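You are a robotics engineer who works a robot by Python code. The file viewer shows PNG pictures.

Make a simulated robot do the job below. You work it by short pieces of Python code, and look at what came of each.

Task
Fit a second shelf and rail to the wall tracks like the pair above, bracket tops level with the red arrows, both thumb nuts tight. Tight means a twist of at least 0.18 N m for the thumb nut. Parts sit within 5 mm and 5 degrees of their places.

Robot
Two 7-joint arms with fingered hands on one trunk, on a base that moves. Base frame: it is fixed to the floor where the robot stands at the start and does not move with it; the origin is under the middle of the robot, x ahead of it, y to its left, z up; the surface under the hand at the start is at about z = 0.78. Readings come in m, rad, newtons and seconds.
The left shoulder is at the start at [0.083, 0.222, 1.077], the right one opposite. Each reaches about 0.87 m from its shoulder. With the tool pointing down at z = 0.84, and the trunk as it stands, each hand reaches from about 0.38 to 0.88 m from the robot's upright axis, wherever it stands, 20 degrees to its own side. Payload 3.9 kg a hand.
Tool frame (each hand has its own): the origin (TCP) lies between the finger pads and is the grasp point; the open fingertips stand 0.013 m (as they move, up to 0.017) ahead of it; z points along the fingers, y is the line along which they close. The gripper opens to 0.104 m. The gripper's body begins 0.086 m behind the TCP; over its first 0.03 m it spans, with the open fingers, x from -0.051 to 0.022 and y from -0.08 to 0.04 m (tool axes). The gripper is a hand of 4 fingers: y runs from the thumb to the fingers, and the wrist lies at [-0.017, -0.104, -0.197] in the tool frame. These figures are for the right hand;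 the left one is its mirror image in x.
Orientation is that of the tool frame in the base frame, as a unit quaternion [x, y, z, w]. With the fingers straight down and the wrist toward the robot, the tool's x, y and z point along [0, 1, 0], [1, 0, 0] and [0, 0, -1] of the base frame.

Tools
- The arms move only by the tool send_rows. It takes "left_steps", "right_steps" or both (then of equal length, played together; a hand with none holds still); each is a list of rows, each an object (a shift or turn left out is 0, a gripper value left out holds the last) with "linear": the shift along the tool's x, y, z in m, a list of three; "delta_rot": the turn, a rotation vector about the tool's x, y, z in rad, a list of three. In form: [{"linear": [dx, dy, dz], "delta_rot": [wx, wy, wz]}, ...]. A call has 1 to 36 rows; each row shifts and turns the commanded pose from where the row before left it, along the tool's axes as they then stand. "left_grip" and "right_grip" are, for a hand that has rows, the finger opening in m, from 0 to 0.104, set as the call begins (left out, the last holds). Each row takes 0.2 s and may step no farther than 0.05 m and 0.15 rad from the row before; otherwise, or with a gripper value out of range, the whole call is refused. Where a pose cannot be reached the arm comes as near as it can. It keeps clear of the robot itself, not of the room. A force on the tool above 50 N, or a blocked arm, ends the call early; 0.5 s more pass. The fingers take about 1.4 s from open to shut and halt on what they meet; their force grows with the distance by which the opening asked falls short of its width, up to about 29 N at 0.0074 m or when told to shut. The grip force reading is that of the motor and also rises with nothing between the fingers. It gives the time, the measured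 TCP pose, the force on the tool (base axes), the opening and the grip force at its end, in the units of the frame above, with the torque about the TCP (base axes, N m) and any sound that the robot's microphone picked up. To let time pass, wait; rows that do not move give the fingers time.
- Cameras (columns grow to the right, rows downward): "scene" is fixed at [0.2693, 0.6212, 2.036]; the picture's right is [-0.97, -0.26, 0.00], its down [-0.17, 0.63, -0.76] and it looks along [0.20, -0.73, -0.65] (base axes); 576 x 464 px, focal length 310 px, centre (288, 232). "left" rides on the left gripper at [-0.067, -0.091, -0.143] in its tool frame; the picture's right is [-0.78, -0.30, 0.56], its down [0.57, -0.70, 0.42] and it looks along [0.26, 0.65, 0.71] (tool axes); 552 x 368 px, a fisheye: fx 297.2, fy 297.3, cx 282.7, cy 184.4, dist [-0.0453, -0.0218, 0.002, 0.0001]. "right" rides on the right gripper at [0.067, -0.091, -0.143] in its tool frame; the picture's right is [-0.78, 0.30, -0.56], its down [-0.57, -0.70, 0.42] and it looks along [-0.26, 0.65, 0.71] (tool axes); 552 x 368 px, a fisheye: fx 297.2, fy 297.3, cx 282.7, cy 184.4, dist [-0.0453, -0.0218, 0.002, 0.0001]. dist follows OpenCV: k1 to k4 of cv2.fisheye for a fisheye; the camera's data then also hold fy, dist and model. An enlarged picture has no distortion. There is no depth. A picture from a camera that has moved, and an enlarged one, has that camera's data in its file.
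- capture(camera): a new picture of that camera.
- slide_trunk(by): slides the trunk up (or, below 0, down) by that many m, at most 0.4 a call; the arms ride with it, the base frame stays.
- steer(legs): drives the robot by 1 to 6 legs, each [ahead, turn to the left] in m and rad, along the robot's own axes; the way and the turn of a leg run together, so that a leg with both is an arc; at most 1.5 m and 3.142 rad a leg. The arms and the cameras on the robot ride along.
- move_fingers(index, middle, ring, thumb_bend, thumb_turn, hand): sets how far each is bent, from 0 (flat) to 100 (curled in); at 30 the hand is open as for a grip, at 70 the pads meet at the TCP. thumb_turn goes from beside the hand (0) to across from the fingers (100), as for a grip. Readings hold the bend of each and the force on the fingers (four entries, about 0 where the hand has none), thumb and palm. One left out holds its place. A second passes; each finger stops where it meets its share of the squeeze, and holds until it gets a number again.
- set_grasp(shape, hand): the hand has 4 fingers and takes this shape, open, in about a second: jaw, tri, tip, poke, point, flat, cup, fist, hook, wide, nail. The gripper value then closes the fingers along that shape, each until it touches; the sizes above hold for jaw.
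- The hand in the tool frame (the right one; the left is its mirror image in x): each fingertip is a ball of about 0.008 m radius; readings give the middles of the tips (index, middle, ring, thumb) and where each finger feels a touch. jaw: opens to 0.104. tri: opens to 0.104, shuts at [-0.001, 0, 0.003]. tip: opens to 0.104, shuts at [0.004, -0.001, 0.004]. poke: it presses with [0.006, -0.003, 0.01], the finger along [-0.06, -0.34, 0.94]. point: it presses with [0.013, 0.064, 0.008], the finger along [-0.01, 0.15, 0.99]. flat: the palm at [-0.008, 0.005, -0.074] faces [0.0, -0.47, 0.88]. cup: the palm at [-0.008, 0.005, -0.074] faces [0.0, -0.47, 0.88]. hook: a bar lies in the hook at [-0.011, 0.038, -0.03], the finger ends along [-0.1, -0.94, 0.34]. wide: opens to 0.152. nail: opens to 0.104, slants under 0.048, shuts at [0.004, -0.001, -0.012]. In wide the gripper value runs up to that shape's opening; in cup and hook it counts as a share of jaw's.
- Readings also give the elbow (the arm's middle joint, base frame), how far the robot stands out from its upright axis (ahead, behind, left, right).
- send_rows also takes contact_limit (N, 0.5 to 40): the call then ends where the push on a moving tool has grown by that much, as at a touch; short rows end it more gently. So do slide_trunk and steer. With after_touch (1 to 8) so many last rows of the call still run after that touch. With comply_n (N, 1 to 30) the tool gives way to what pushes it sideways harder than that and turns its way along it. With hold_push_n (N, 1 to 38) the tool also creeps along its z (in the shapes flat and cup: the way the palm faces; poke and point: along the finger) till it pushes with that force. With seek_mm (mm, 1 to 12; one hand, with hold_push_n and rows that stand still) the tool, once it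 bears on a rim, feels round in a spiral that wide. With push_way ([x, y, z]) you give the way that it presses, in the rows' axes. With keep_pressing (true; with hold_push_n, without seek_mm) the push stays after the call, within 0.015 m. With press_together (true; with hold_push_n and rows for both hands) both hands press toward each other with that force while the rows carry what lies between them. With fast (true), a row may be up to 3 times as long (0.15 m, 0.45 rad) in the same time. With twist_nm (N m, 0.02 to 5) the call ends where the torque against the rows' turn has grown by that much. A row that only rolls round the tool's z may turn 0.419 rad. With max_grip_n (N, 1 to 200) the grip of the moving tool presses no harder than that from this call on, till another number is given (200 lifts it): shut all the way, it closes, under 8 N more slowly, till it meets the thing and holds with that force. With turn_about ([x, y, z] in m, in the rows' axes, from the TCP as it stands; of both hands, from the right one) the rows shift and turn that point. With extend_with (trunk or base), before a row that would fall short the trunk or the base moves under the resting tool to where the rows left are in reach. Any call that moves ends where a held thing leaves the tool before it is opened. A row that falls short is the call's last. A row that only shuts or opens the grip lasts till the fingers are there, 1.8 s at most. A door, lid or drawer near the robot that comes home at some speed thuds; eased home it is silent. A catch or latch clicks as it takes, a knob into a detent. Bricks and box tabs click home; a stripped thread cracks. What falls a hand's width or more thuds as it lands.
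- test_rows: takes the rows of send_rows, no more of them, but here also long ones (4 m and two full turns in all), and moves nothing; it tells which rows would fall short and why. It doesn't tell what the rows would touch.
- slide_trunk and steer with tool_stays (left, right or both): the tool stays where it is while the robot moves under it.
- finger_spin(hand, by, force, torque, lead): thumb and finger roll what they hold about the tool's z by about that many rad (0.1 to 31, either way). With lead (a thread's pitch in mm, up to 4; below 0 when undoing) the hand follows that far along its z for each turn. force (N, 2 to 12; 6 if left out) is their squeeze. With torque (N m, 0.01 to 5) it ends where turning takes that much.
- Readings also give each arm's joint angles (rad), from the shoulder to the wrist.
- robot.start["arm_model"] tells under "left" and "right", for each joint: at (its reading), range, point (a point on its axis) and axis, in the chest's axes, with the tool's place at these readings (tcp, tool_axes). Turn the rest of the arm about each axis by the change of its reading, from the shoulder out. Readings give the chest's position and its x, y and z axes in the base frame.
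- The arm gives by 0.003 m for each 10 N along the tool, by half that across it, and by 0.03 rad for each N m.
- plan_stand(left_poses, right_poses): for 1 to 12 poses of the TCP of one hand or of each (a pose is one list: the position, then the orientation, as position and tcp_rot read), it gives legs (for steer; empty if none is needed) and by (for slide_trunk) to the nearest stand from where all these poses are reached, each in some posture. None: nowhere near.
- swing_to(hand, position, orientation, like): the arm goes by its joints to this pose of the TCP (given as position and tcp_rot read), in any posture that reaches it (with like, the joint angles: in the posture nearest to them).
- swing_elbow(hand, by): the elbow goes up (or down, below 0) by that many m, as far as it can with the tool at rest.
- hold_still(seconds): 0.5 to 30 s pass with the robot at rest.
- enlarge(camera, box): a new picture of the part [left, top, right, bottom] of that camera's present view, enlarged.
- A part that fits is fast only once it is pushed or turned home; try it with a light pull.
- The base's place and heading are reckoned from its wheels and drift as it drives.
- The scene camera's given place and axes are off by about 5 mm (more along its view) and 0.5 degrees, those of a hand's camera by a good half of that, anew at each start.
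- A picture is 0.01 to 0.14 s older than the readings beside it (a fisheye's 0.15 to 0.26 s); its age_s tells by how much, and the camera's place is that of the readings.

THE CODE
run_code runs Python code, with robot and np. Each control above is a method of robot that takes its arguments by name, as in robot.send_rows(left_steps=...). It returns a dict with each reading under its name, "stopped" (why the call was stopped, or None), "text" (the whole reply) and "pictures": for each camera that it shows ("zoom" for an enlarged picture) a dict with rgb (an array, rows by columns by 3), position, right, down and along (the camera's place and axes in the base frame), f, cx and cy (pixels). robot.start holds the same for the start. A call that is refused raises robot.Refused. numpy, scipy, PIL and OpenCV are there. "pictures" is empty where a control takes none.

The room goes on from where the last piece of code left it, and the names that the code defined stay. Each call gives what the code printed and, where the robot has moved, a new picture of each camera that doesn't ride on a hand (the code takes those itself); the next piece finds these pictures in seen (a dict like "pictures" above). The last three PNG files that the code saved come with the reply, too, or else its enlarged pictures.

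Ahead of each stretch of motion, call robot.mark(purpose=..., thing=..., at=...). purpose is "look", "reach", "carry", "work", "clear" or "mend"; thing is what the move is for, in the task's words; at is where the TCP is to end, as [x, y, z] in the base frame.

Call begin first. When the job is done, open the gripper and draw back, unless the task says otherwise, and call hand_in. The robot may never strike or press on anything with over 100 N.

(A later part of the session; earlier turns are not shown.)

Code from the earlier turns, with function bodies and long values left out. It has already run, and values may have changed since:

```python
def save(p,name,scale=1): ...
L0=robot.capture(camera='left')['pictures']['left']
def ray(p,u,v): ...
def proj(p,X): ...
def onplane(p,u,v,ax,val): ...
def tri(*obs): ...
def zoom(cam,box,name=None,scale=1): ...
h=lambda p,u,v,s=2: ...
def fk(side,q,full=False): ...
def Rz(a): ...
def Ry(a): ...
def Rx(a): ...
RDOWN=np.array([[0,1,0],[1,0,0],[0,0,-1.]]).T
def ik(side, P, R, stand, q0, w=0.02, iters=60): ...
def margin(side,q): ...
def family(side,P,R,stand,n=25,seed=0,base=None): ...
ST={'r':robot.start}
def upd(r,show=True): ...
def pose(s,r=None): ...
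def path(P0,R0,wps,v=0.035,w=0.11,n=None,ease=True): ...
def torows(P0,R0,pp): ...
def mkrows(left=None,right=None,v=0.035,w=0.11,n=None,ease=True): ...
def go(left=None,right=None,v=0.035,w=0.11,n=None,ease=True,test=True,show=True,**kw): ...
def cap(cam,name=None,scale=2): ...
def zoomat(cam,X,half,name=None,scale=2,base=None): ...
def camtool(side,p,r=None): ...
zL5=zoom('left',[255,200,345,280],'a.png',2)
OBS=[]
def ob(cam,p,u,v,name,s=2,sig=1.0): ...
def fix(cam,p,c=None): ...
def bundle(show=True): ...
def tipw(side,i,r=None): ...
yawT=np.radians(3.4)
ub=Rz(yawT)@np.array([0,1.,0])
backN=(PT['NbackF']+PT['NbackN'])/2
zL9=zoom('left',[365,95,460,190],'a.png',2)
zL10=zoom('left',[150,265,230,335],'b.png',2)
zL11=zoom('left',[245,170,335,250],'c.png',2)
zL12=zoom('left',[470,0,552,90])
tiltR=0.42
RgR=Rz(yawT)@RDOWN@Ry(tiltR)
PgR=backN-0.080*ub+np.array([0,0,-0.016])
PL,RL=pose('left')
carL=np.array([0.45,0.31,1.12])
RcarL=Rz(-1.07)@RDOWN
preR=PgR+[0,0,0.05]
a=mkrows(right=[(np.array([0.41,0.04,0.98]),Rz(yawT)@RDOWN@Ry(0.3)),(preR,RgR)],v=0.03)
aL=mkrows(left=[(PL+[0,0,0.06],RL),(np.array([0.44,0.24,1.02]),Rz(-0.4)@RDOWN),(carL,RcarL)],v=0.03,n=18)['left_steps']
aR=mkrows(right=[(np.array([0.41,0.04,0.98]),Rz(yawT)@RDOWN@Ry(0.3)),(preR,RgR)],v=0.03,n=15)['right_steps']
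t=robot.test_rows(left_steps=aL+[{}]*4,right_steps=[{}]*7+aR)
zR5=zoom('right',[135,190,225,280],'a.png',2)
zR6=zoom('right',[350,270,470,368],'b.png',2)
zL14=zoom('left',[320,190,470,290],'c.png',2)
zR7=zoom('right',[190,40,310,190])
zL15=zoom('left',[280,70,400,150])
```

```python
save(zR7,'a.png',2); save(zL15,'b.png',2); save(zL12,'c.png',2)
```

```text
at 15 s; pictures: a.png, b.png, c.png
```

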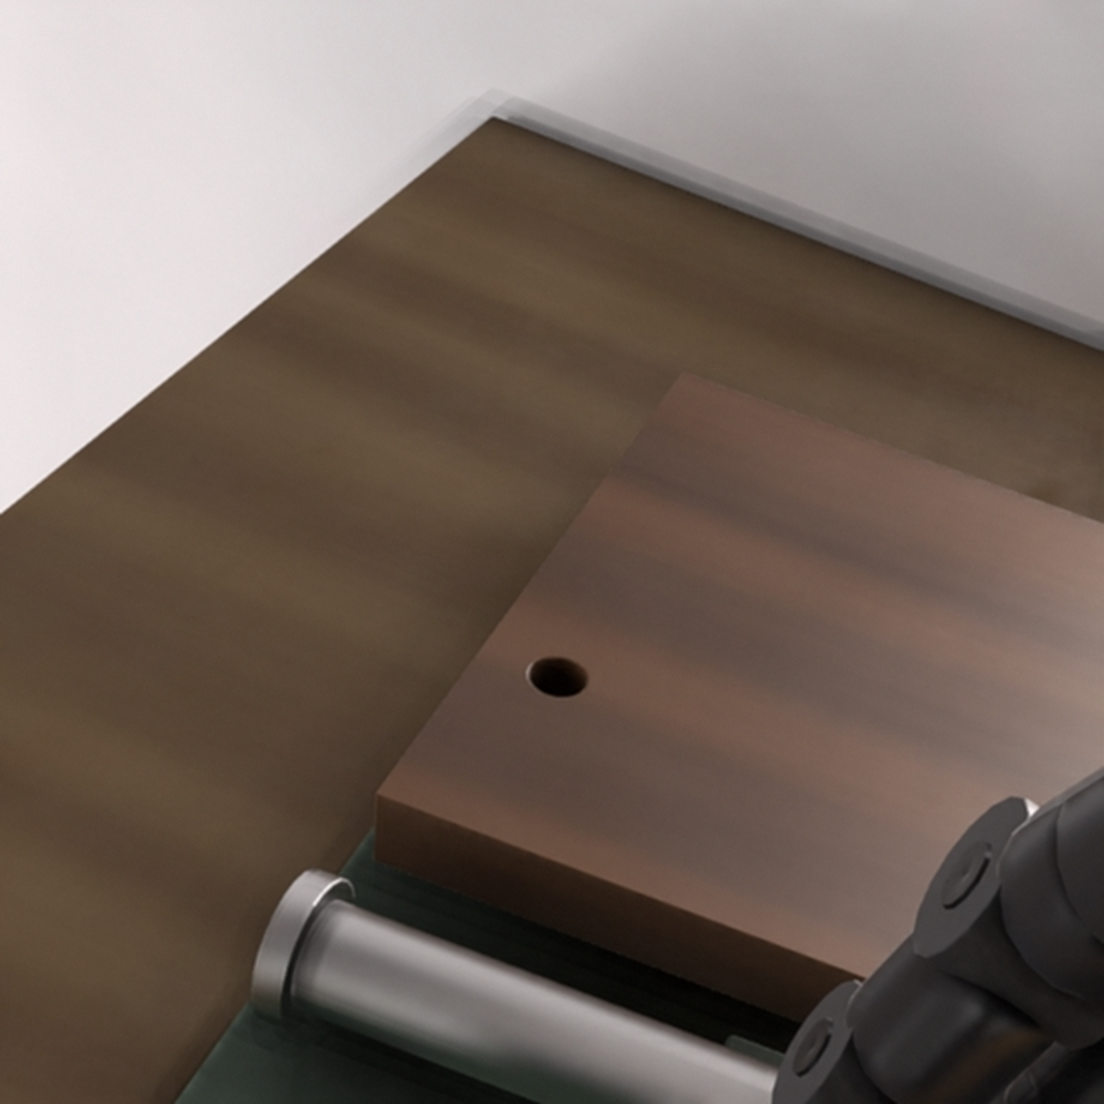

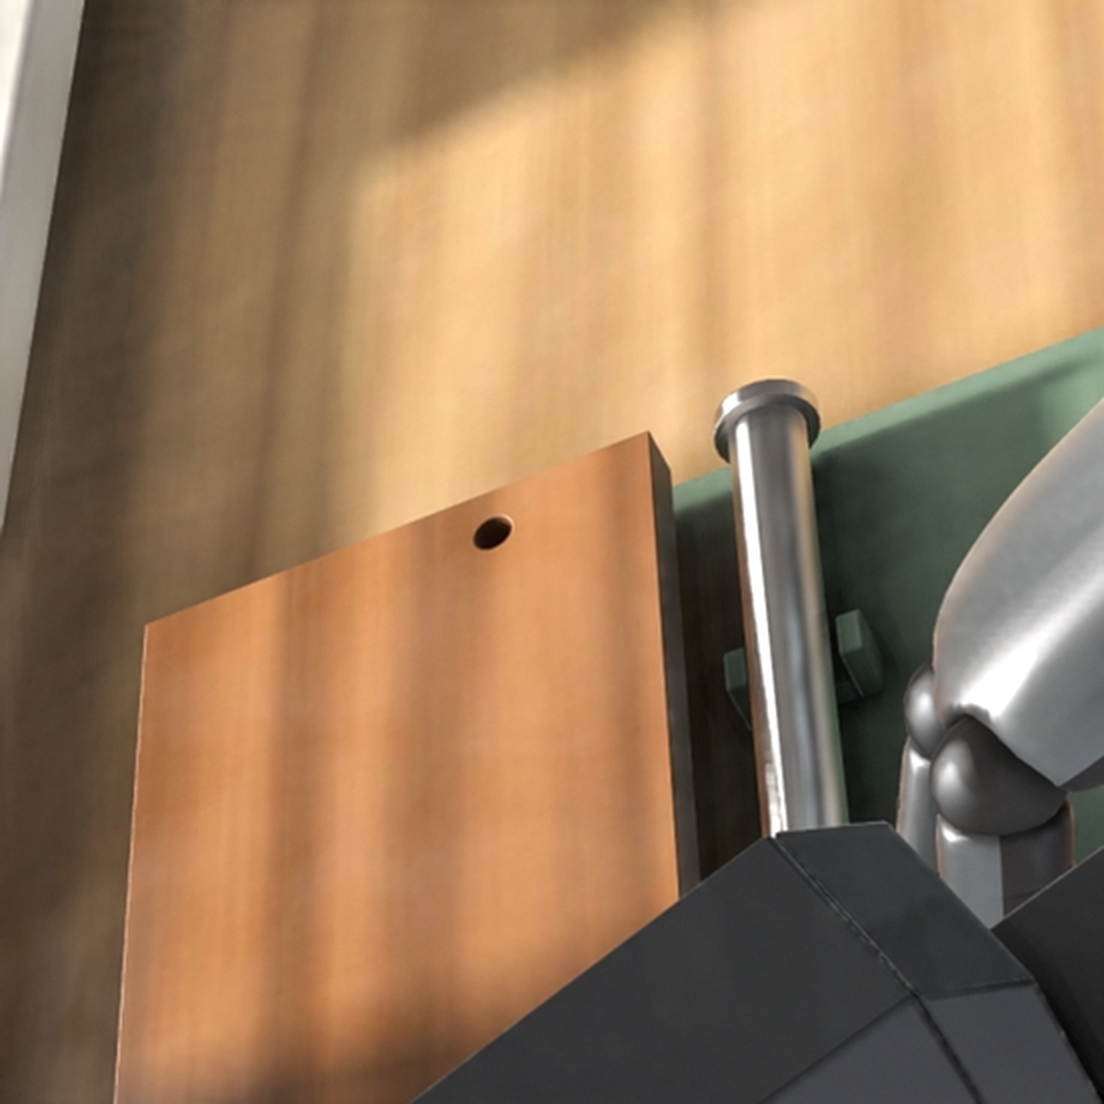

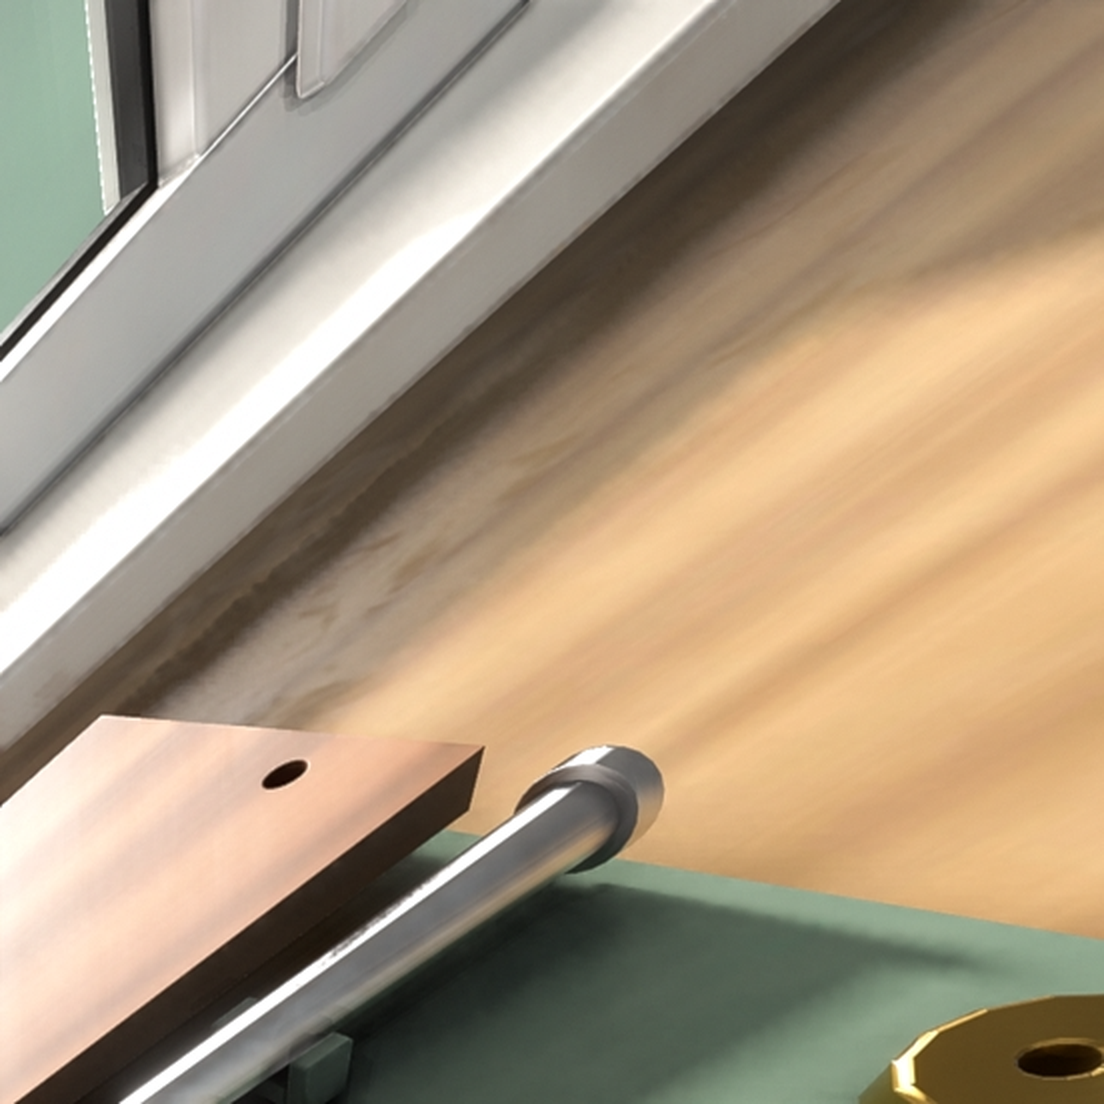

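```python
for n,l in {
 'Fstud':[('left',zL11,205,409)],
 'FseamF':[('left',zL9,99,620)],'FseamN':[('left',zL9,237,791)],'FtipF':[('left',zL9,656,254)],'FtipN':[('left',zL9,851,409)],
 'FbackF':[('left',zL10,334,363)],'FbackN':[('left',zL10,337,614)],
 'holeR':[('left',zL15,492,533),('left',zL12,284,774)],'shNR':[('left',zL15,650,431),('left',zL12,485,746)],'shFR':[('left',zL15,145,626),('left',zL12,102,715)],
 'shNRb':[('left',zL15,671,470),('left',zL12,469,810)],
 'holeL':[('left',zL14,133,583),('right',zR7,557,677)],'shNL':[('left',zL14,281,628),('right',zR7,376,795)],'shFL':[('right',zR7,683,372)],
 'shNLb':[('left',zL14,300,640),('right',zR7,376,862),('left',zL5,286,632)],
 'tabC':[('right',zR7,492,117)],'nut1':[('right',zR6,489,557),('left',zL12,1064,1059)],
 'trayNL':[('left',zL14,938,660),('right',zR5,153,852)],
 'N2backF':[('left',zL14,724,477),('right',zR5,612,269)],'N2backN':[('left',zL14,803,473),('right',zR5,494,438)],
}.items():
    for c,p,u,v in l: ob(c,p,u,v,n,sig=1.0)
OBS[:]=[o for o in OBS if not (o[4]=='shFL' and o[1] is L0)]
PT=bundle()
for k,v in PT.items(): print(k,v)
q=fix('right',zR6)
print('N2 seam/tip',[onplane(*h(q,u,v),2,0.8513) for u,v in [(209,208),(200,325),(446,310),(451,432)]])
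print(np.linalg.norm(PT['holeL']-PT['holeR']),np.linalg.norm(PT['shNL']-PT['shNR']),np.linalg.norm(PT['shNL']-PT['shFL']),np.linalg.norm(PT['shNR']-PT['shFR']))
```

```text
left [ 0.0021 -0.0015  0.005   0.0055  0.0025 -0.0067] sd [0.0009 0.0013 0.0009 0.0027 0.002  0.0012]
right [-0.0029 -0.002  -0.0019 -0.0028  0.0065  0.0018] sd [0.001  0.0014 0.0012 0.0035 0.0032 0.002 ]
scene [ 0.0003  0.0026  0.0043  0.0043 -0.0034 -0.0049] sd [0.0042 0.005  0.0038 0.0037 0.003  0.0029]
big: [('left', 'nut1', 87.9)] rms 8.800432111743001
FbackF [0.433  0.2293 0.8506]
FbackN [0.4177 0.2287 0.8503]
FseamF [0.442  0.0616 0.8515]
FseamN [0.4272 0.0608 0.8509]
Fstud [0.4312 0.1195 0.8763]
FtipF [0.444  0.0267 0.8498]
FtipN [0.4282 0.0259 0.8503]
N2backF [0.3842 0.2265 0.851 ]
N2backN [0.369  0.2261 0.85  ]
NbackF [0.3827 0.2269 0.8501]
NbackN [0.3685 0.2262 0.8516]
NseamF [0.3917 0.0587 0.8517]
NseamN [0.3763 0.0578 0.8518]
Nstud [0.3811 0.1168 0.8759]
NtipF [0.3939 0.0239 0.849 ]
NtipN [0.3786 0.0226 0.8475]
holeL [0.5402 0.2396 0.8176]
holeR [ 0.5581 -0.0996  0.8204]
nut1 [ 0.3824 -0.0123  0.8044]
nut2 [ 0.3926 -0.0946  0.8044]
shFL [0.6467 0.2599 0.8171]
shFR [ 0.6658 -0.1096  0.8193]
shNL [0.4969 0.252  0.8171]
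shNLb [0.4969 0.2517 0.8015]
shNR [ 0.5155 -0.1163  0.8204]
shNRb [ 0.5158 -0.1166  0.8049]
tabC [0.7923 0.3749 0.7785]
trayNL [0.3502 0.2535 0.7867]
trayNR [ 0.3707 -0.1345  0.7876]
N2 seam/tip [array([0.3915, 0.0584, 0.8513]), array([0.3757, 0.0578, 0.8513]), array([0.3921, 0.0248, 0.8513]), array([0.3766, 0.024 , 0.8513])]
0.3396379304992333 0.36875583969566117 0.15010316998893736 0.1504196229737742
at 15 s; pictures: none, as the robot has not moved
```

```python
OBS[:]=[(o[0],o[1],o[2],o[3],'nut2',o[5]) if (o[4]=='nut1' and o[1] is zL12) else o for o in OBS]
PT=bundle()
q=fix('right',zR6); seam=np.mean([onplane(*h(q,u,v),2,0.851) for u,v in [(209,208),(200,325)]],axis=0)
backN=(PT['N2backF']+PT['N2backN'])/2; backN[2]=0.851
un=(backN-seam)/np.linalg.norm(backN-seam); yawN=np.arctan2(-un[0],un[1]); print(backN,seam,np.degrees(yawN))
RgR=Rz(yawN)@RDOWN@Ry(tiltR)
PgR=backN-0.080*un+np.array([-0.001,0,-0.016]); print(PgR)
robot.mark(purpose='reach',thing='bracket',at=PgR.tolist())
r=go(right=[(PgR,RgR)],v=0.012,contact_limit=5)
if r and not r['stopped']:
    zR8=zoom('right',[110,130,200,230],'a.png',2); zR9=zoom('right',[350,270,470,368],'b.png',2)
    r=upd(robot.send_rows(right_steps=[{}],right_grip=0.0)); print(r['right_fingertips'])
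    R4=cap('right','c.png')
```

```text
left [ 0.0023 -0.0018  0.005   0.0046  0.002  -0.0068] sd [0.0009 0.0013 0.0009 0.0027 0.0019 0.0012]
right [-0.0028 -0.0013 -0.0011 -0.0008  0.0053  0.0025] sd [0.001  0.0014 0.0011 0.0032 0.0031 0.002 ]
scene [ 0.0009  0.0027  0.0054  0.0041 -0.0043 -0.0053] sd [0.0043 0.005  0.0036 0.0036 0.003  0.0028]
big: [] rms 0.49384378256074646
[0.3766 0.2262 0.851 ] [0.3837 0.0586 0.851 ] 2.4054491651318766
[0.379  0.1462 0.835 ]
stopped: None | clock 17.7 | base [0.0008, -0.0023, 0.004] chest [0.0006, 0.0003, 1.2222]
  left [0.4491, 0.3096, 1.1199] [0.968, 0.249, -0.003, -0.001] F [0.1, 0.2, -1.6] T [0.04, 0.01, 0.0] open 0.0121 gf 28.9 ff [15.9, 7.0, 3.7, 0.1, 26.9, 0.0]
     q [0.326, 0.808, 0.405, 2.187, 1.569, -1.965, -0.34] elbow [0.1791, 0.4314, 1.055]
  right [0.3786, 0.1455, 0.8343] [0.675, 0.707, 0.148, -0.153] F [-0.7, 0.2, -0.7] T [-0.04, 0.0, 0.01] open 0.0349 gf 0.1 ff [0.1, 0.0, 0.0, 0.0, 0.0, 0.1]
     q [0.99, 0.476, -1.431, 1.955, -2.861, 1.215, -1.204] elbow [0.3319, -0.2866, 1.0907]
  extra: ["right joints allow a turn about the tool's z of: [3.142, -0.175]"]
stopped: None | clock 19.4 | base [0.0008, -0.0023, 0.004] chest [0.001, 0.0002, 1.2222]
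  left [0.4494, 0.3095, 1.1198] [0.968, 0.249, -0.003, -0.001] F [0.9, 1.0, -1.4] T [0.0, 0.04, -0.04] open 0.012 gf 28.7 ff [15.5, 7.6, 3.1, 0.0, 26.4, 0.1]
     q [0.326, 0.808, 0.405, 2.187, 1.569, -1.965, -0.34] elbow [0.1826, 0.4349, 1.0525]
  right [0.3784, 0.1444, 0.8345] [0.675, 0.707, 0.149, -0.151] F [1.8, 0.3, 0.5] T [0.0, -0.09, 0.04] open 0.0096 gf 29.0 ff [15.1, 7.7, 4.5, 0.0, 25.8, 0.0]
     q [0.99, 0.476, -1.431, 1.955, -2.862, 1.215, -1.206] elbow [0.3319, -0.2866, 1.0907]
  extra: ["right joints allow a turn about the tool's z of: [3.142, -0.175]"]
[[0.0079, 0.0127, 0.0053], [-0.0109, 0.0125, 0.0043], [-0.03, 0.0118, 0.0003], [-0.0001, -0.0145, 0.0023]]
at 19 s; pictures: scene, a.png, b.png, c.png
```

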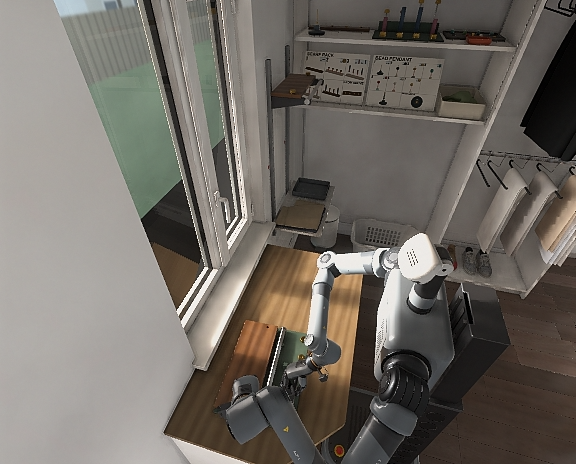

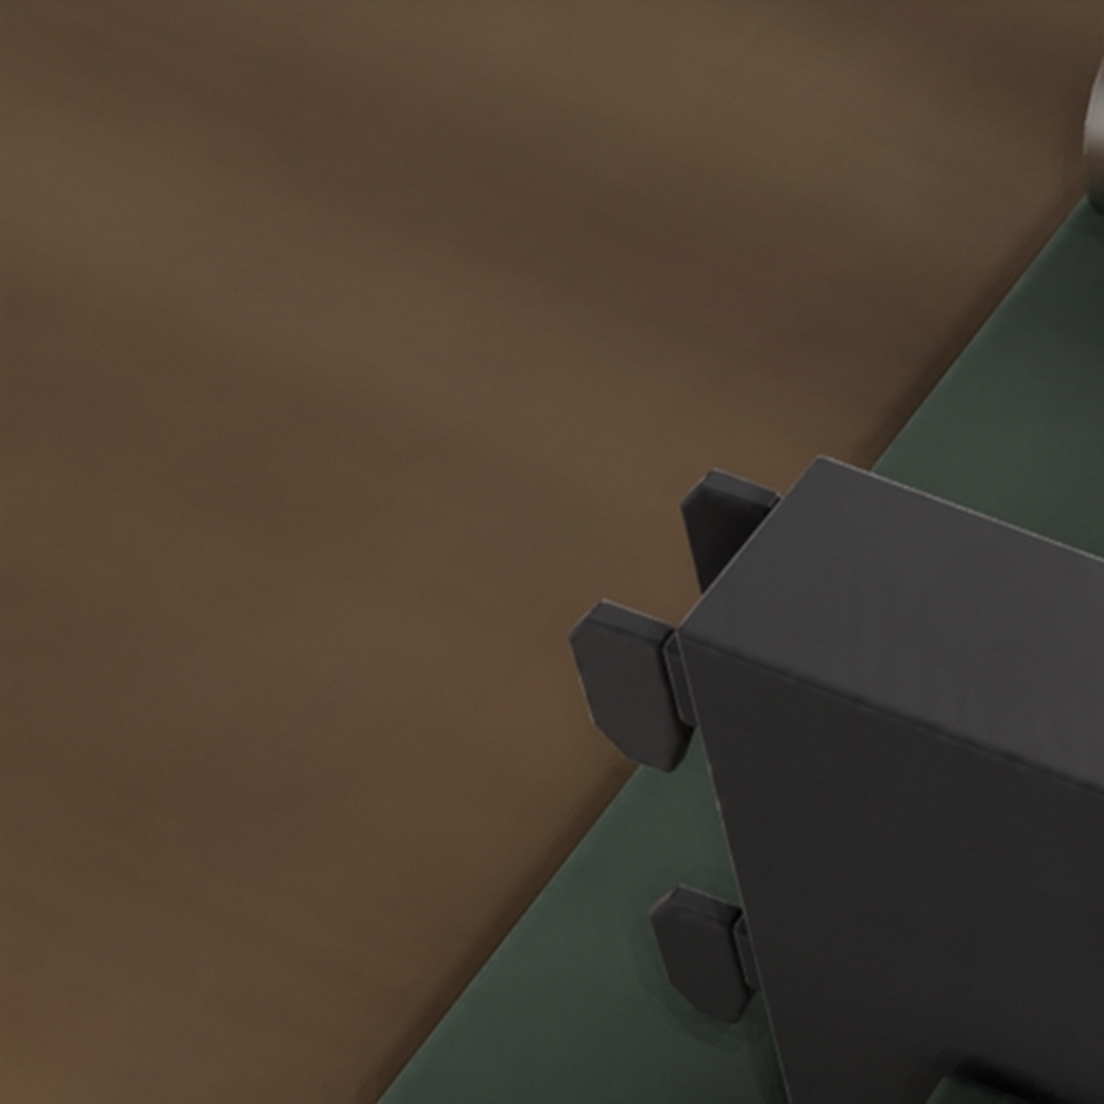

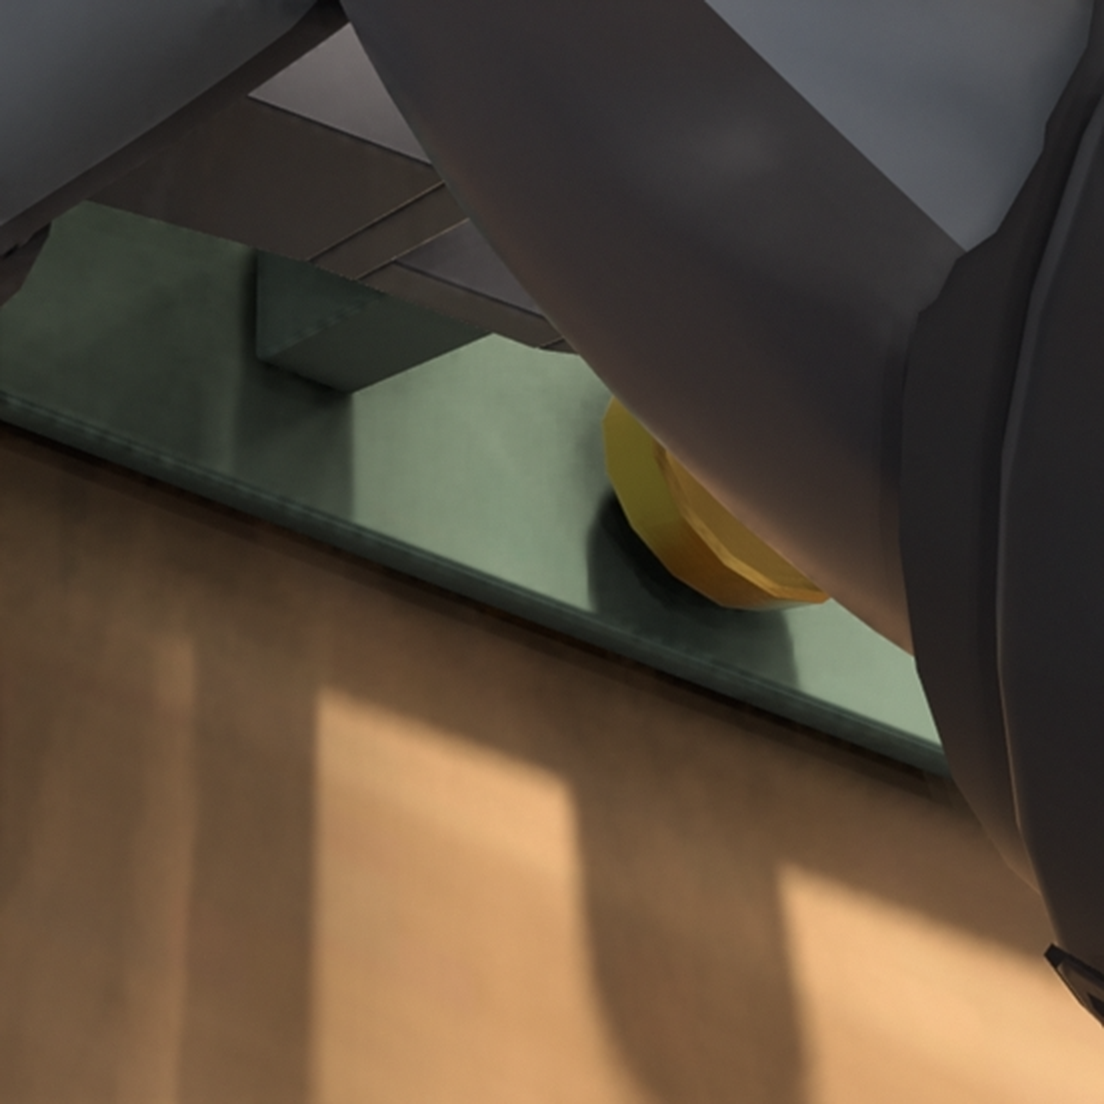

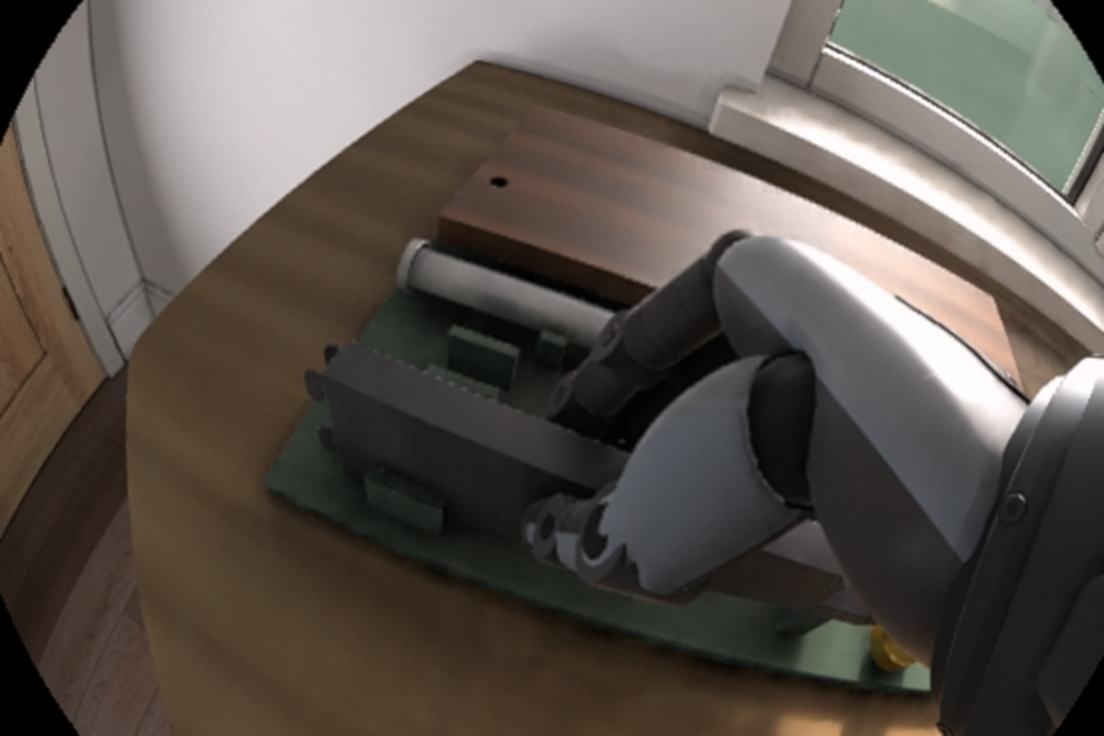

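```python
def sweep(side,P,R,stand,q0,n=40):
    # walk the self-motion both ways, return list of (q, points)
    q,e,W=ik(side,P,R,stand,q0); out=[]
    if e>1e-3: return out
    for sg in (1,-1):
        qq=q.copy(); prev=None
        for i in range(n):
            p,Rt,pts,axs=fk(side,qq,True); J=np.vstack([np.cross(axs,p-pts).T,axs.T]); nv=np.linalg.svd(J)[2][-1]
            if prev is None: nv=nv*sg
            elif nv@prev<0: nv=-nv
            prev=nv; q2,e,W=ik(side,P,R,stand,qq+0.12*nv)
            if e>1e-3 or np.linalg.norm(q2-qq)<0.03: break
            qq=q2; out.append((qq,W))
    out.sort(key=lambda a:a[1][3][2]); return out
qR=np.array(ST['r']['right_joint angles']); qL=np.array(ST['r']['left_joint angles'])
for P,yw in (([0.47,-0.08,1.12],-1.07),([0.5,-0.08,1.10],-0.8),([0.48,-0.1,1.08],-0.6),([0.55,-0.05,1.10],-1.07)):
    o=sweep('right',P,Rz(yw)@RDOWN@Ry(tiltR),(0,0,0,1.222),qR)
    print(P,yw)
    for q,W in o[::4][:4]: print('   ',q.round(2),W[3].round(3),margin('right',q).min().round(2))
for st in [(0.1,-0.92,-0.5,1.222),(0.08,-0.9,-0.55,1.222),(0.12,-0.88,-0.55,1.222),(0.12,-0.9,-0.4,1.222)]:
  for y in (-1.24,-1.30):
    o=sweep('right',[0.685,y,1.13],Rz(-np.pi/2)@RDOWN@Ry(tiltR),st,[1.6,0.6,-1.4,1.3,-2.0,1.5,-0.8])
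    print(st,y)
    for q,W in o[::4][:4]: print('   ',q.round(2),W[3].round(3),margin('right',q).min().round(2))
```

```text
[0.47, -0.08, 1.12] -1.07
    [ 1.57  1.02 -1.14  2.16 -2.    1.94 -0.6 ] [ 0.325 -0.377  1.305] 0.07
    [ 1.86  1.07 -1.43  2.15 -1.85  1.75 -0.52] [ 0.307 -0.368  1.365] 0.25
    [ 2.15  1.06 -1.74  2.14 -1.73  1.56 -0.48] [ 0.283 -0.347  1.42 ] 0.37
    [ 2.43  0.98 -2.03  2.13 -1.6   1.36 -0.46] [ 0.252 -0.315  1.47 ] 0.38
[0.5, -0.08, 1.1] -0.8
    [ 0.98  0.87 -0.59  2.2  -2.43  1.99 -1.2 ] [ 0.31  -0.392  1.158] 0.02
    [ 1.25  1.06 -0.88  2.18 -2.21  1.8  -1.  ] [ 0.309 -0.41   1.238] 0.2
    [ 1.52  1.16 -1.18  2.18 -2.07  1.64 -0.88] [ 0.301 -0.408  1.301] 0.34
    [ 1.81  1.19 -1.49  2.17 -1.97  1.49 -0.8 ] [ 0.289 -0.396  1.357] 0.34
[0.48, -0.1, 1.08] -0.6
    [ 0.51  0.6  -0.2   2.37 -2.73  1.99 -1.76] [ 0.242 -0.365  1.03 ] 0.02
    [ 0.64  0.84 -0.32  2.34 -2.51  1.88 -1.53] [ 0.255 -0.411  1.09 ] 0.12
    [ 0.82  1.08 -0.52  2.32 -2.32  1.73 -1.33] [ 0.262 -0.442  1.163] 0.19
    [ 1.07  1.25 -0.79  2.32 -2.18  1.58 -1.18] [ 0.261 -0.453  1.231] 0.2
[0.55, -0.05, 1.1] -1.07
    [ 1.41  0.81 -1.02  1.87 -2.27  1.95 -0.81] [ 0.353 -0.341  1.247] 0.06
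    [ 1.65  0.88 -1.3   1.86 -2.06  1.78 -0.69] [ 0.346 -0.338  1.311] 0.23
    [ 1.91  0.9  -1.6   1.84 -1.88  1.59 -0.61] [ 0.331 -0.321  1.37 ] 0.42
    [ 2.17  0.84 -1.89  1.83 -1.71  1.39 -0.56] [ 0.308 -0.292  1.424] 0.62
(0.1, -0.92, -0.5, 1.222) -1.24
    [ 1.28  0.36 -0.61  1.36 -2.84  1.96 -1.31] [ 0.315 -1.307  1.18 ] 0.02
    [ 1.41  0.47 -0.82  1.32 -2.58  1.88 -1.16] [ 0.311 -1.323  1.222] 0.12
    [ 1.59  0.56 -1.1   1.29 -2.3   1.76 -1.03] [ 0.306 -1.328  1.274] 0.25
    [ 1.83  0.61 -1.47  1.26 -1.97  1.57 -0.92] [ 0.299 -1.314  1.337] 0.44
(0.1, -0.92, -0.5, 1.222) -1.3
    [ 1.23  0.44 -0.55  1.36 -2.84  1.89 -1.4 ] [ 0.297 -1.33   1.175] 0.02
    [ 1.37  0.57 -0.8   1.31 -2.57  1.8  -1.25] [ 0.291 -1.348  1.221] 0.21
    [ 1.55  0.67 -1.09  1.28 -2.3   1.68 -1.12] [ 0.285 -1.352  1.272] 0.33
    [ 1.8   0.71 -1.48  1.25 -1.98  1.5  -1.01] [ 0.28  -1.339  1.334] 0.51
(0.08, -0.9, -0.55, 1.222) -1.24
    [ 1.36  0.29 -0.62  1.18 -2.84  1.85 -1.35] [ 0.292 -1.276  1.195] 0.02
    [ 1.49  0.4  -0.87  1.14 -2.56  1.77 -1.21] [ 0.288 -1.29   1.238] 0.24
    [ 1.66  0.47 -1.16  1.1  -2.26  1.65 -1.1 ] [ 0.284 -1.291  1.285] 0.36
    [ 1.88  0.5  -1.54  1.07 -1.91  1.47 -1.01] [ 0.279 -1.275  1.34 ] 0.54
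(0.08, -0.9, -0.55, 1.222) -1.3
    [ 1.32  0.37 -0.57  1.16 -2.84  1.77 -1.44] [ 0.278 -1.298  1.192] 0.02
    [ 1.46  0.48 -0.85  1.11 -2.55  1.69 -1.3 ] [ 0.272 -1.312  1.237] 0.32
    [ 1.62  0.56 -1.16  1.08 -2.26  1.57 -1.19] [ 0.267 -1.313  1.282] 0.44
    [ 1.84  0.58 -1.55  1.05 -1.92  1.4  -1.11] [ 0.264 -1.298  1.335] 0.61
(0.12, -0.88, -0.55, 1.222) -1.24
    [ 1.24  0.39 -0.58  1.41 -2.84  1.93 -1.37] [ 0.307 -1.286  1.172] 0.02
    [ 1.39  0.52 -0.81  1.36 -2.57  1.84 -1.21] [ 0.301 -1.304  1.22 ] 0.16
    [ 1.57  0.62 -1.09  1.33 -2.29  1.72 -1.08] [ 0.295 -1.31   1.273] 0.29
    [ 1.82  0.66 -1.47  1.3  -1.98  1.53 -0.97] [ 0.289 -1.296  1.338] 0.48
(0.12, -0.88, -0.55, 1.222) -1.3
    [ 1.21  0.47 -0.52  1.37 -2.84  1.85 -1.46] [ 0.29  -1.305  1.17 ] 0.03
    [ 1.35  0.61 -0.79  1.33 -2.55  1.75 -1.3 ] [ 0.281 -1.325  1.219] 0.25
    [ 1.53  0.71 -1.08  1.3  -2.29  1.63 -1.18] [ 0.275 -1.329  1.271] 0.38
    [ 1.78  0.75 -1.48  1.27 -1.99  1.45 -1.07] [ 0.27  -1.316  1.333] 0.56
(0.12, -0.9, -0.4, 1.222) -1.24
    [ 1.23  0.64 -0.67  1.55 -2.65  1.99 -1.21] [ 0.328 -1.331  1.191] 0.02
    [ 1.37  0.75 -0.88  1.52 -2.43  1.89 -1.08] [ 0.323 -1.342  1.235] 0.11
    [ 1.58  0.83 -1.18  1.5  -2.19  1.75 -0.95] [ 0.316 -1.343  1.291] 0.25
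    [ 1.86  0.87 -1.57  1.48 -1.92  1.55 -0.85] [ 0.309 -1.325  1.356] 0.45
(0.12, -0.9, -0.4, 1.222) -1.3
    [ 1.07  0.61 -0.43  1.56 -2.84  1.96 -1.43] [ 0.311 -1.335  1.151] 0.02
    [ 1.2   0.76 -0.65  1.52 -2.6   1.89 -1.28] [ 0.303 -1.356  1.195] 0.12
    [ 1.38  0.88 -0.93  1.49 -2.35  1.77 -1.14] [ 0.296 -1.366  1.249] 0.24
    [ 1.59  0.96 -1.25  1.47 -2.14  1.63 -1.03] [ 0.29  -1.362  1.302] 0.38
at 19 s; pictures: none, as the robot has not moved
```

```python
PL,RL=pose('left'); PR,RR=pose('right')
carR=np.array([0.55,-0.03,1.11]); RcarR=Rz(-1.05)@RDOWN@Ry(tiltR)
carL=np.array([0.425,0.245,1.13]); RcarL=Rz(-1.05)@RDOWN
aR=mkrows(right=[(PR+[0,0,0.06],RR),(np.array([0.45,0.06,1.0]),Rz(-0.35)@RDOWN@Ry(tiltR)),(carR,RcarR)],v=0.03,n=20)['right_steps']
aL=[{}]*12+mkrows(left=[(carL,RcarL)],n=8)['left_steps']
t=robot.test_rows(left_steps=aL,right_steps=aR); print(t['text'])
if t['text'].startswith('every'):
    robot.mark(purpose='carry',thing='bracket',at=carR.tolist())
    r=upd(robot.send_rows(left_steps=aL,right_steps=aR)); print(r['stands out'])
    L5=cap('left','a.png'); R5=cap('right','b.png')
```

```text
every row is in reach
left fingertips at the last pose, as now bent (base frame): [[0.425, 0.229, 1.127], [0.442, 0.238, 1.127], [0.459, 0.248, 1.13], [0.419, 0.255, 1.128]]
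right fingertips at the last pose, as now bent (base frame): [[0.563, -0.034, 1.111], [0.548, -0.042, 1.103], [0.531, -0.052, 1.098], [0.543, -0.015, 1.11]]
stopped: None | clock 23.9 | base [0.0008, -0.0023, 0.004] chest [0.0004, 0.0014, 1.2234]
  left [0.4265, 0.246, 1.1297] [0.967, 0.253, 0.0, 0.001] F [0.0, 0.0, -1.3] T [0.02, 0.07, -0.01] open 0.0121 gf 29.1 ff [17.0, 7.4, 2.9, 0.0, 27.2, 0.0]
     q [0.237, 1.063, 0.319, 2.36, 1.719, -1.67, -0.157] elbow [0.1494, 0.479, 1.104]
  right [0.5504, -0.0282, 1.1101] [0.946, 0.251, 0.201, -0.052] F [0.0, -0.5, -0.8] T [0.01, 0.04, 0.01] open 0.0086 gf 29.0 ff [15.1, 8.1, 3.7, 0.0, 26.5, 0.0]
     q [1.703, 0.827, -1.319, 1.81, -2.033, 1.778, -0.686] elbow [0.3506, -0.3175, 1.3211]
  extra: ["left joints allow a turn about the tool's z of: [2.967, -0.349]", "right joints allow a turn about the tool's z of: [4.189, -1.745]"]
[0.577, 0.235, 0.557, 0.379]
at 24 s; pictures: scene, a.png, b.png
```

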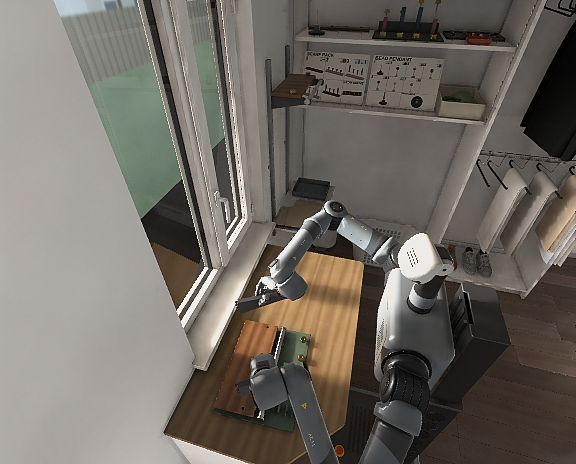

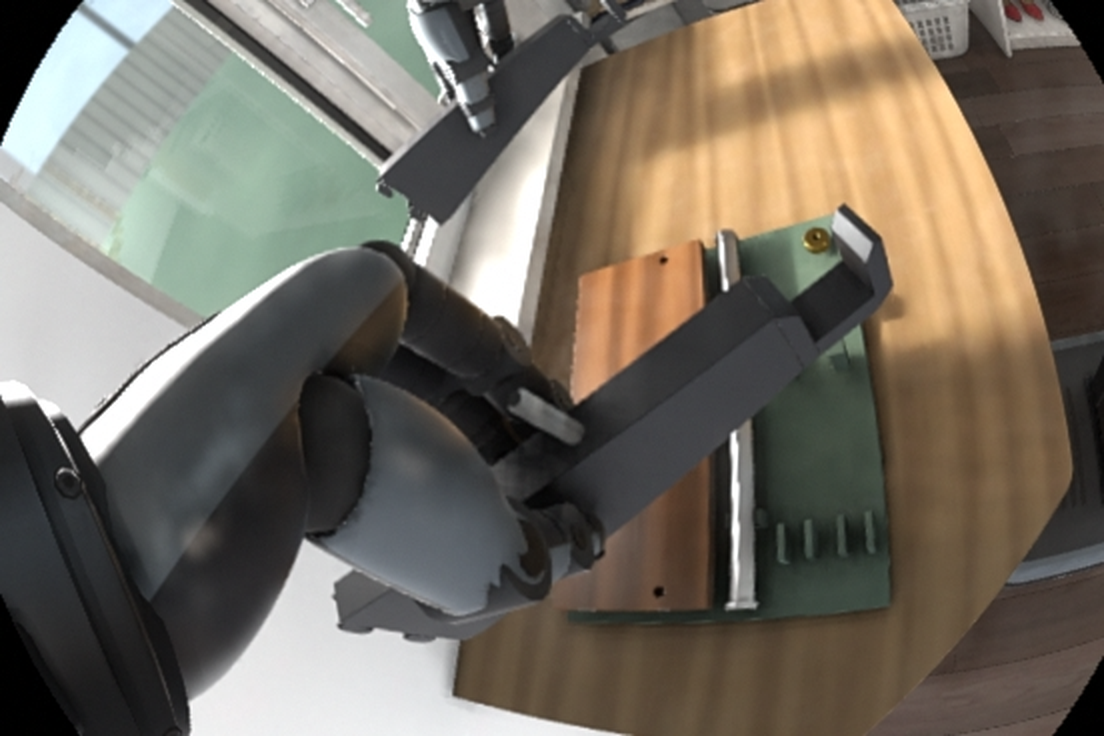

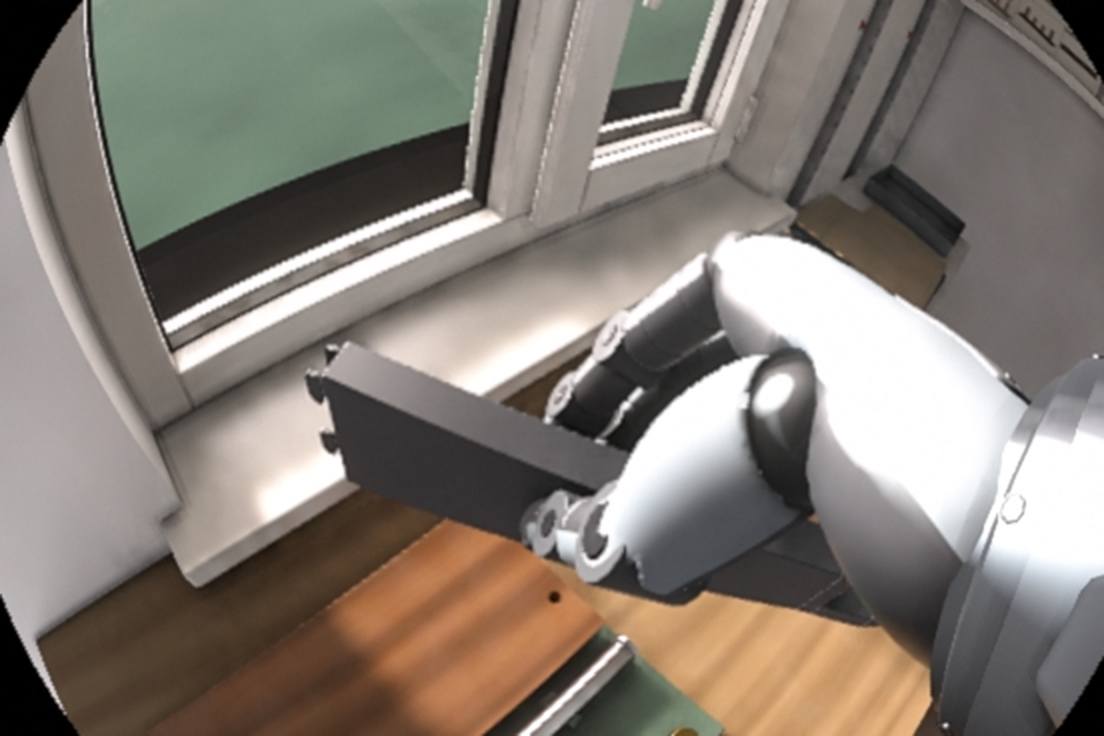

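```python
zR10=zoom('right',[410,0,500,60],'a.png',2)
zS10=zoom('scene',[255,35,335,115],'b.png',2)
zL17=zoom('left',[170,0,320,125],'c.png',2)
zR11=zoom('right',[470,0,552,60])
zL18=zoom('left',[290,0,540,50])
```

```text
at 24 s; pictures: a.png, b.png, c.png
```

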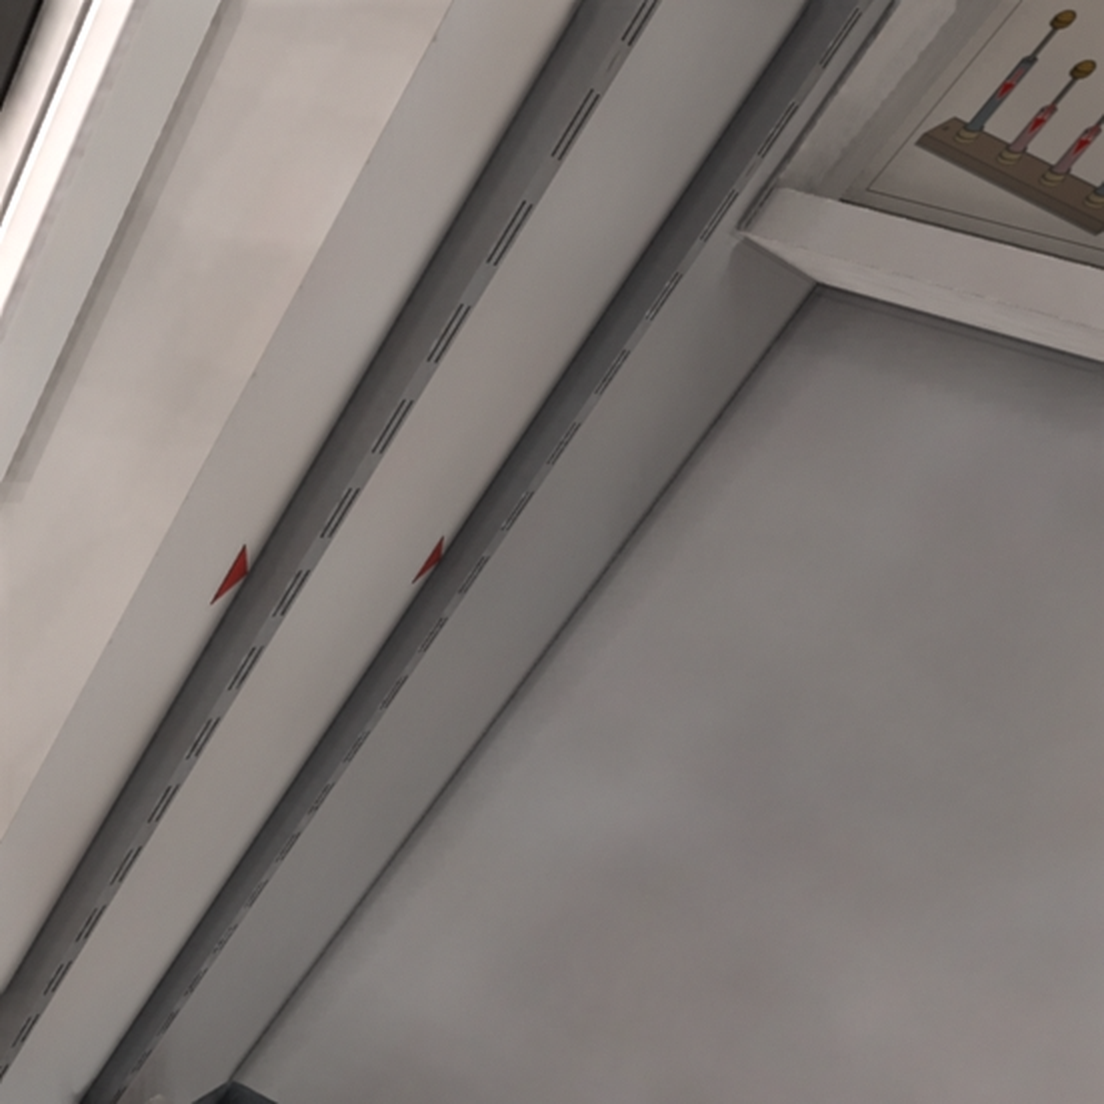

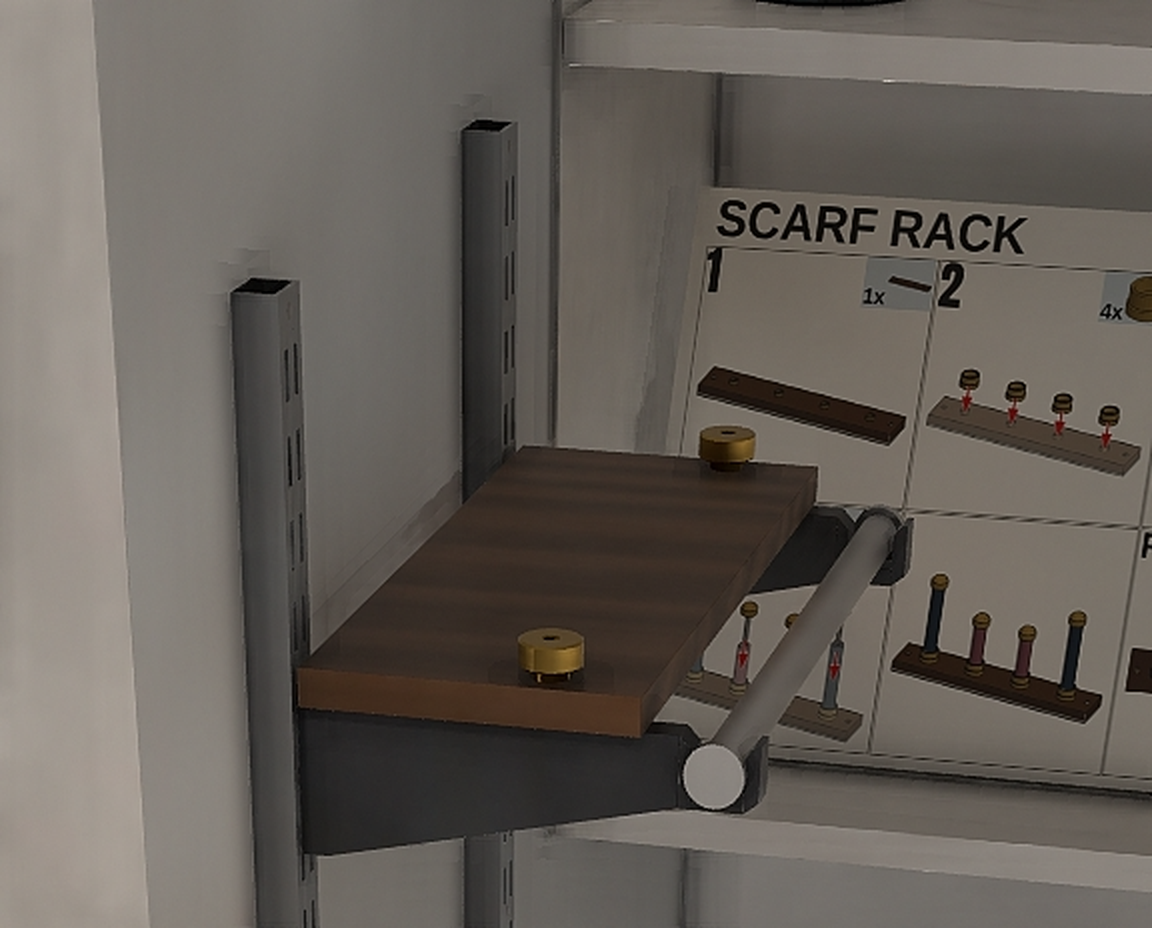

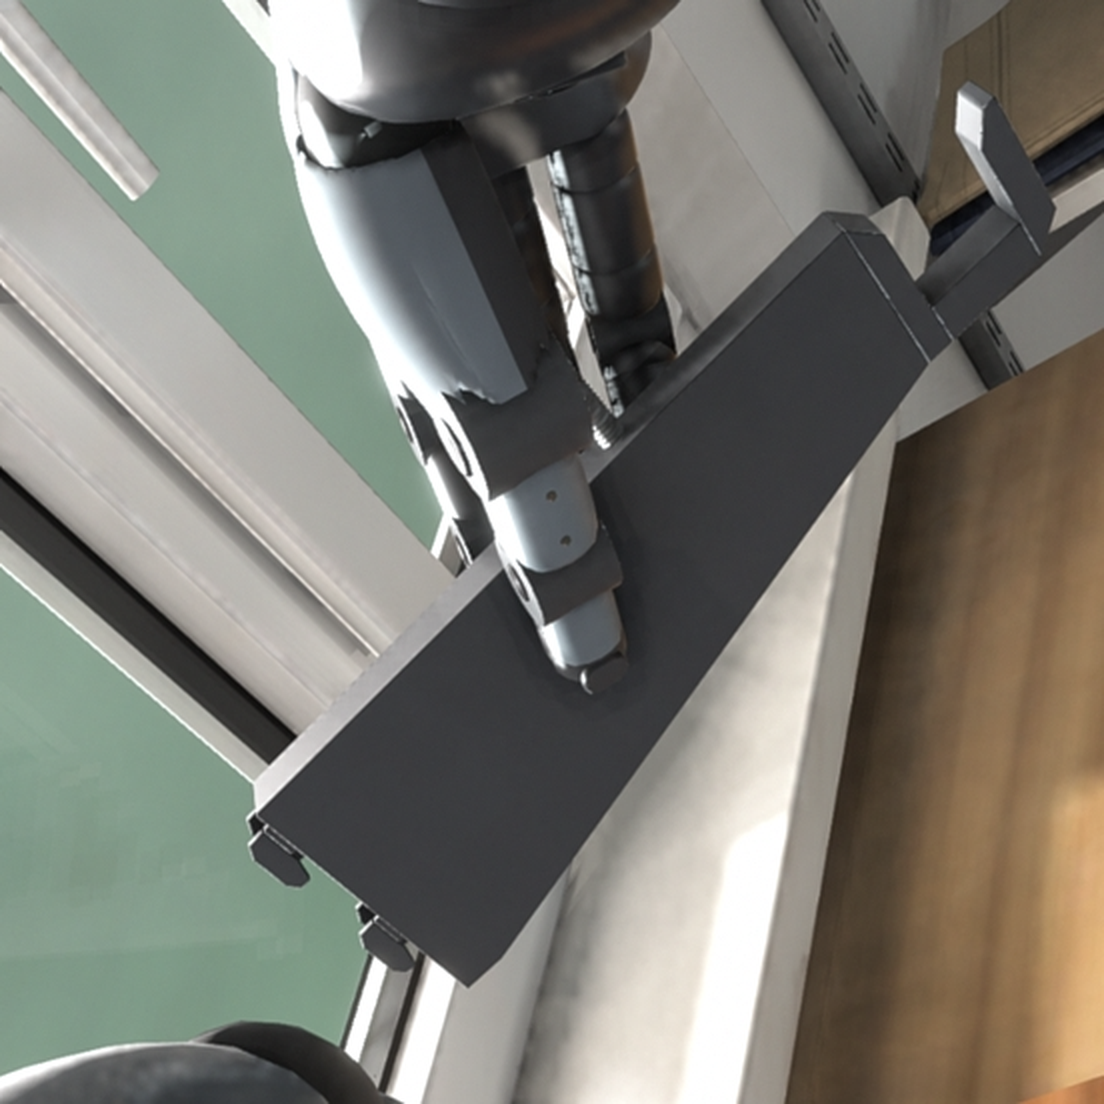

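```python
save(zR11,'a.png',2); save(zL18,'b.png',2); zS11=zoom('scene',[440,20,540,140],'c.png',2)
```

```text
at 24 s; pictures: a.png, b.png, c.png
```

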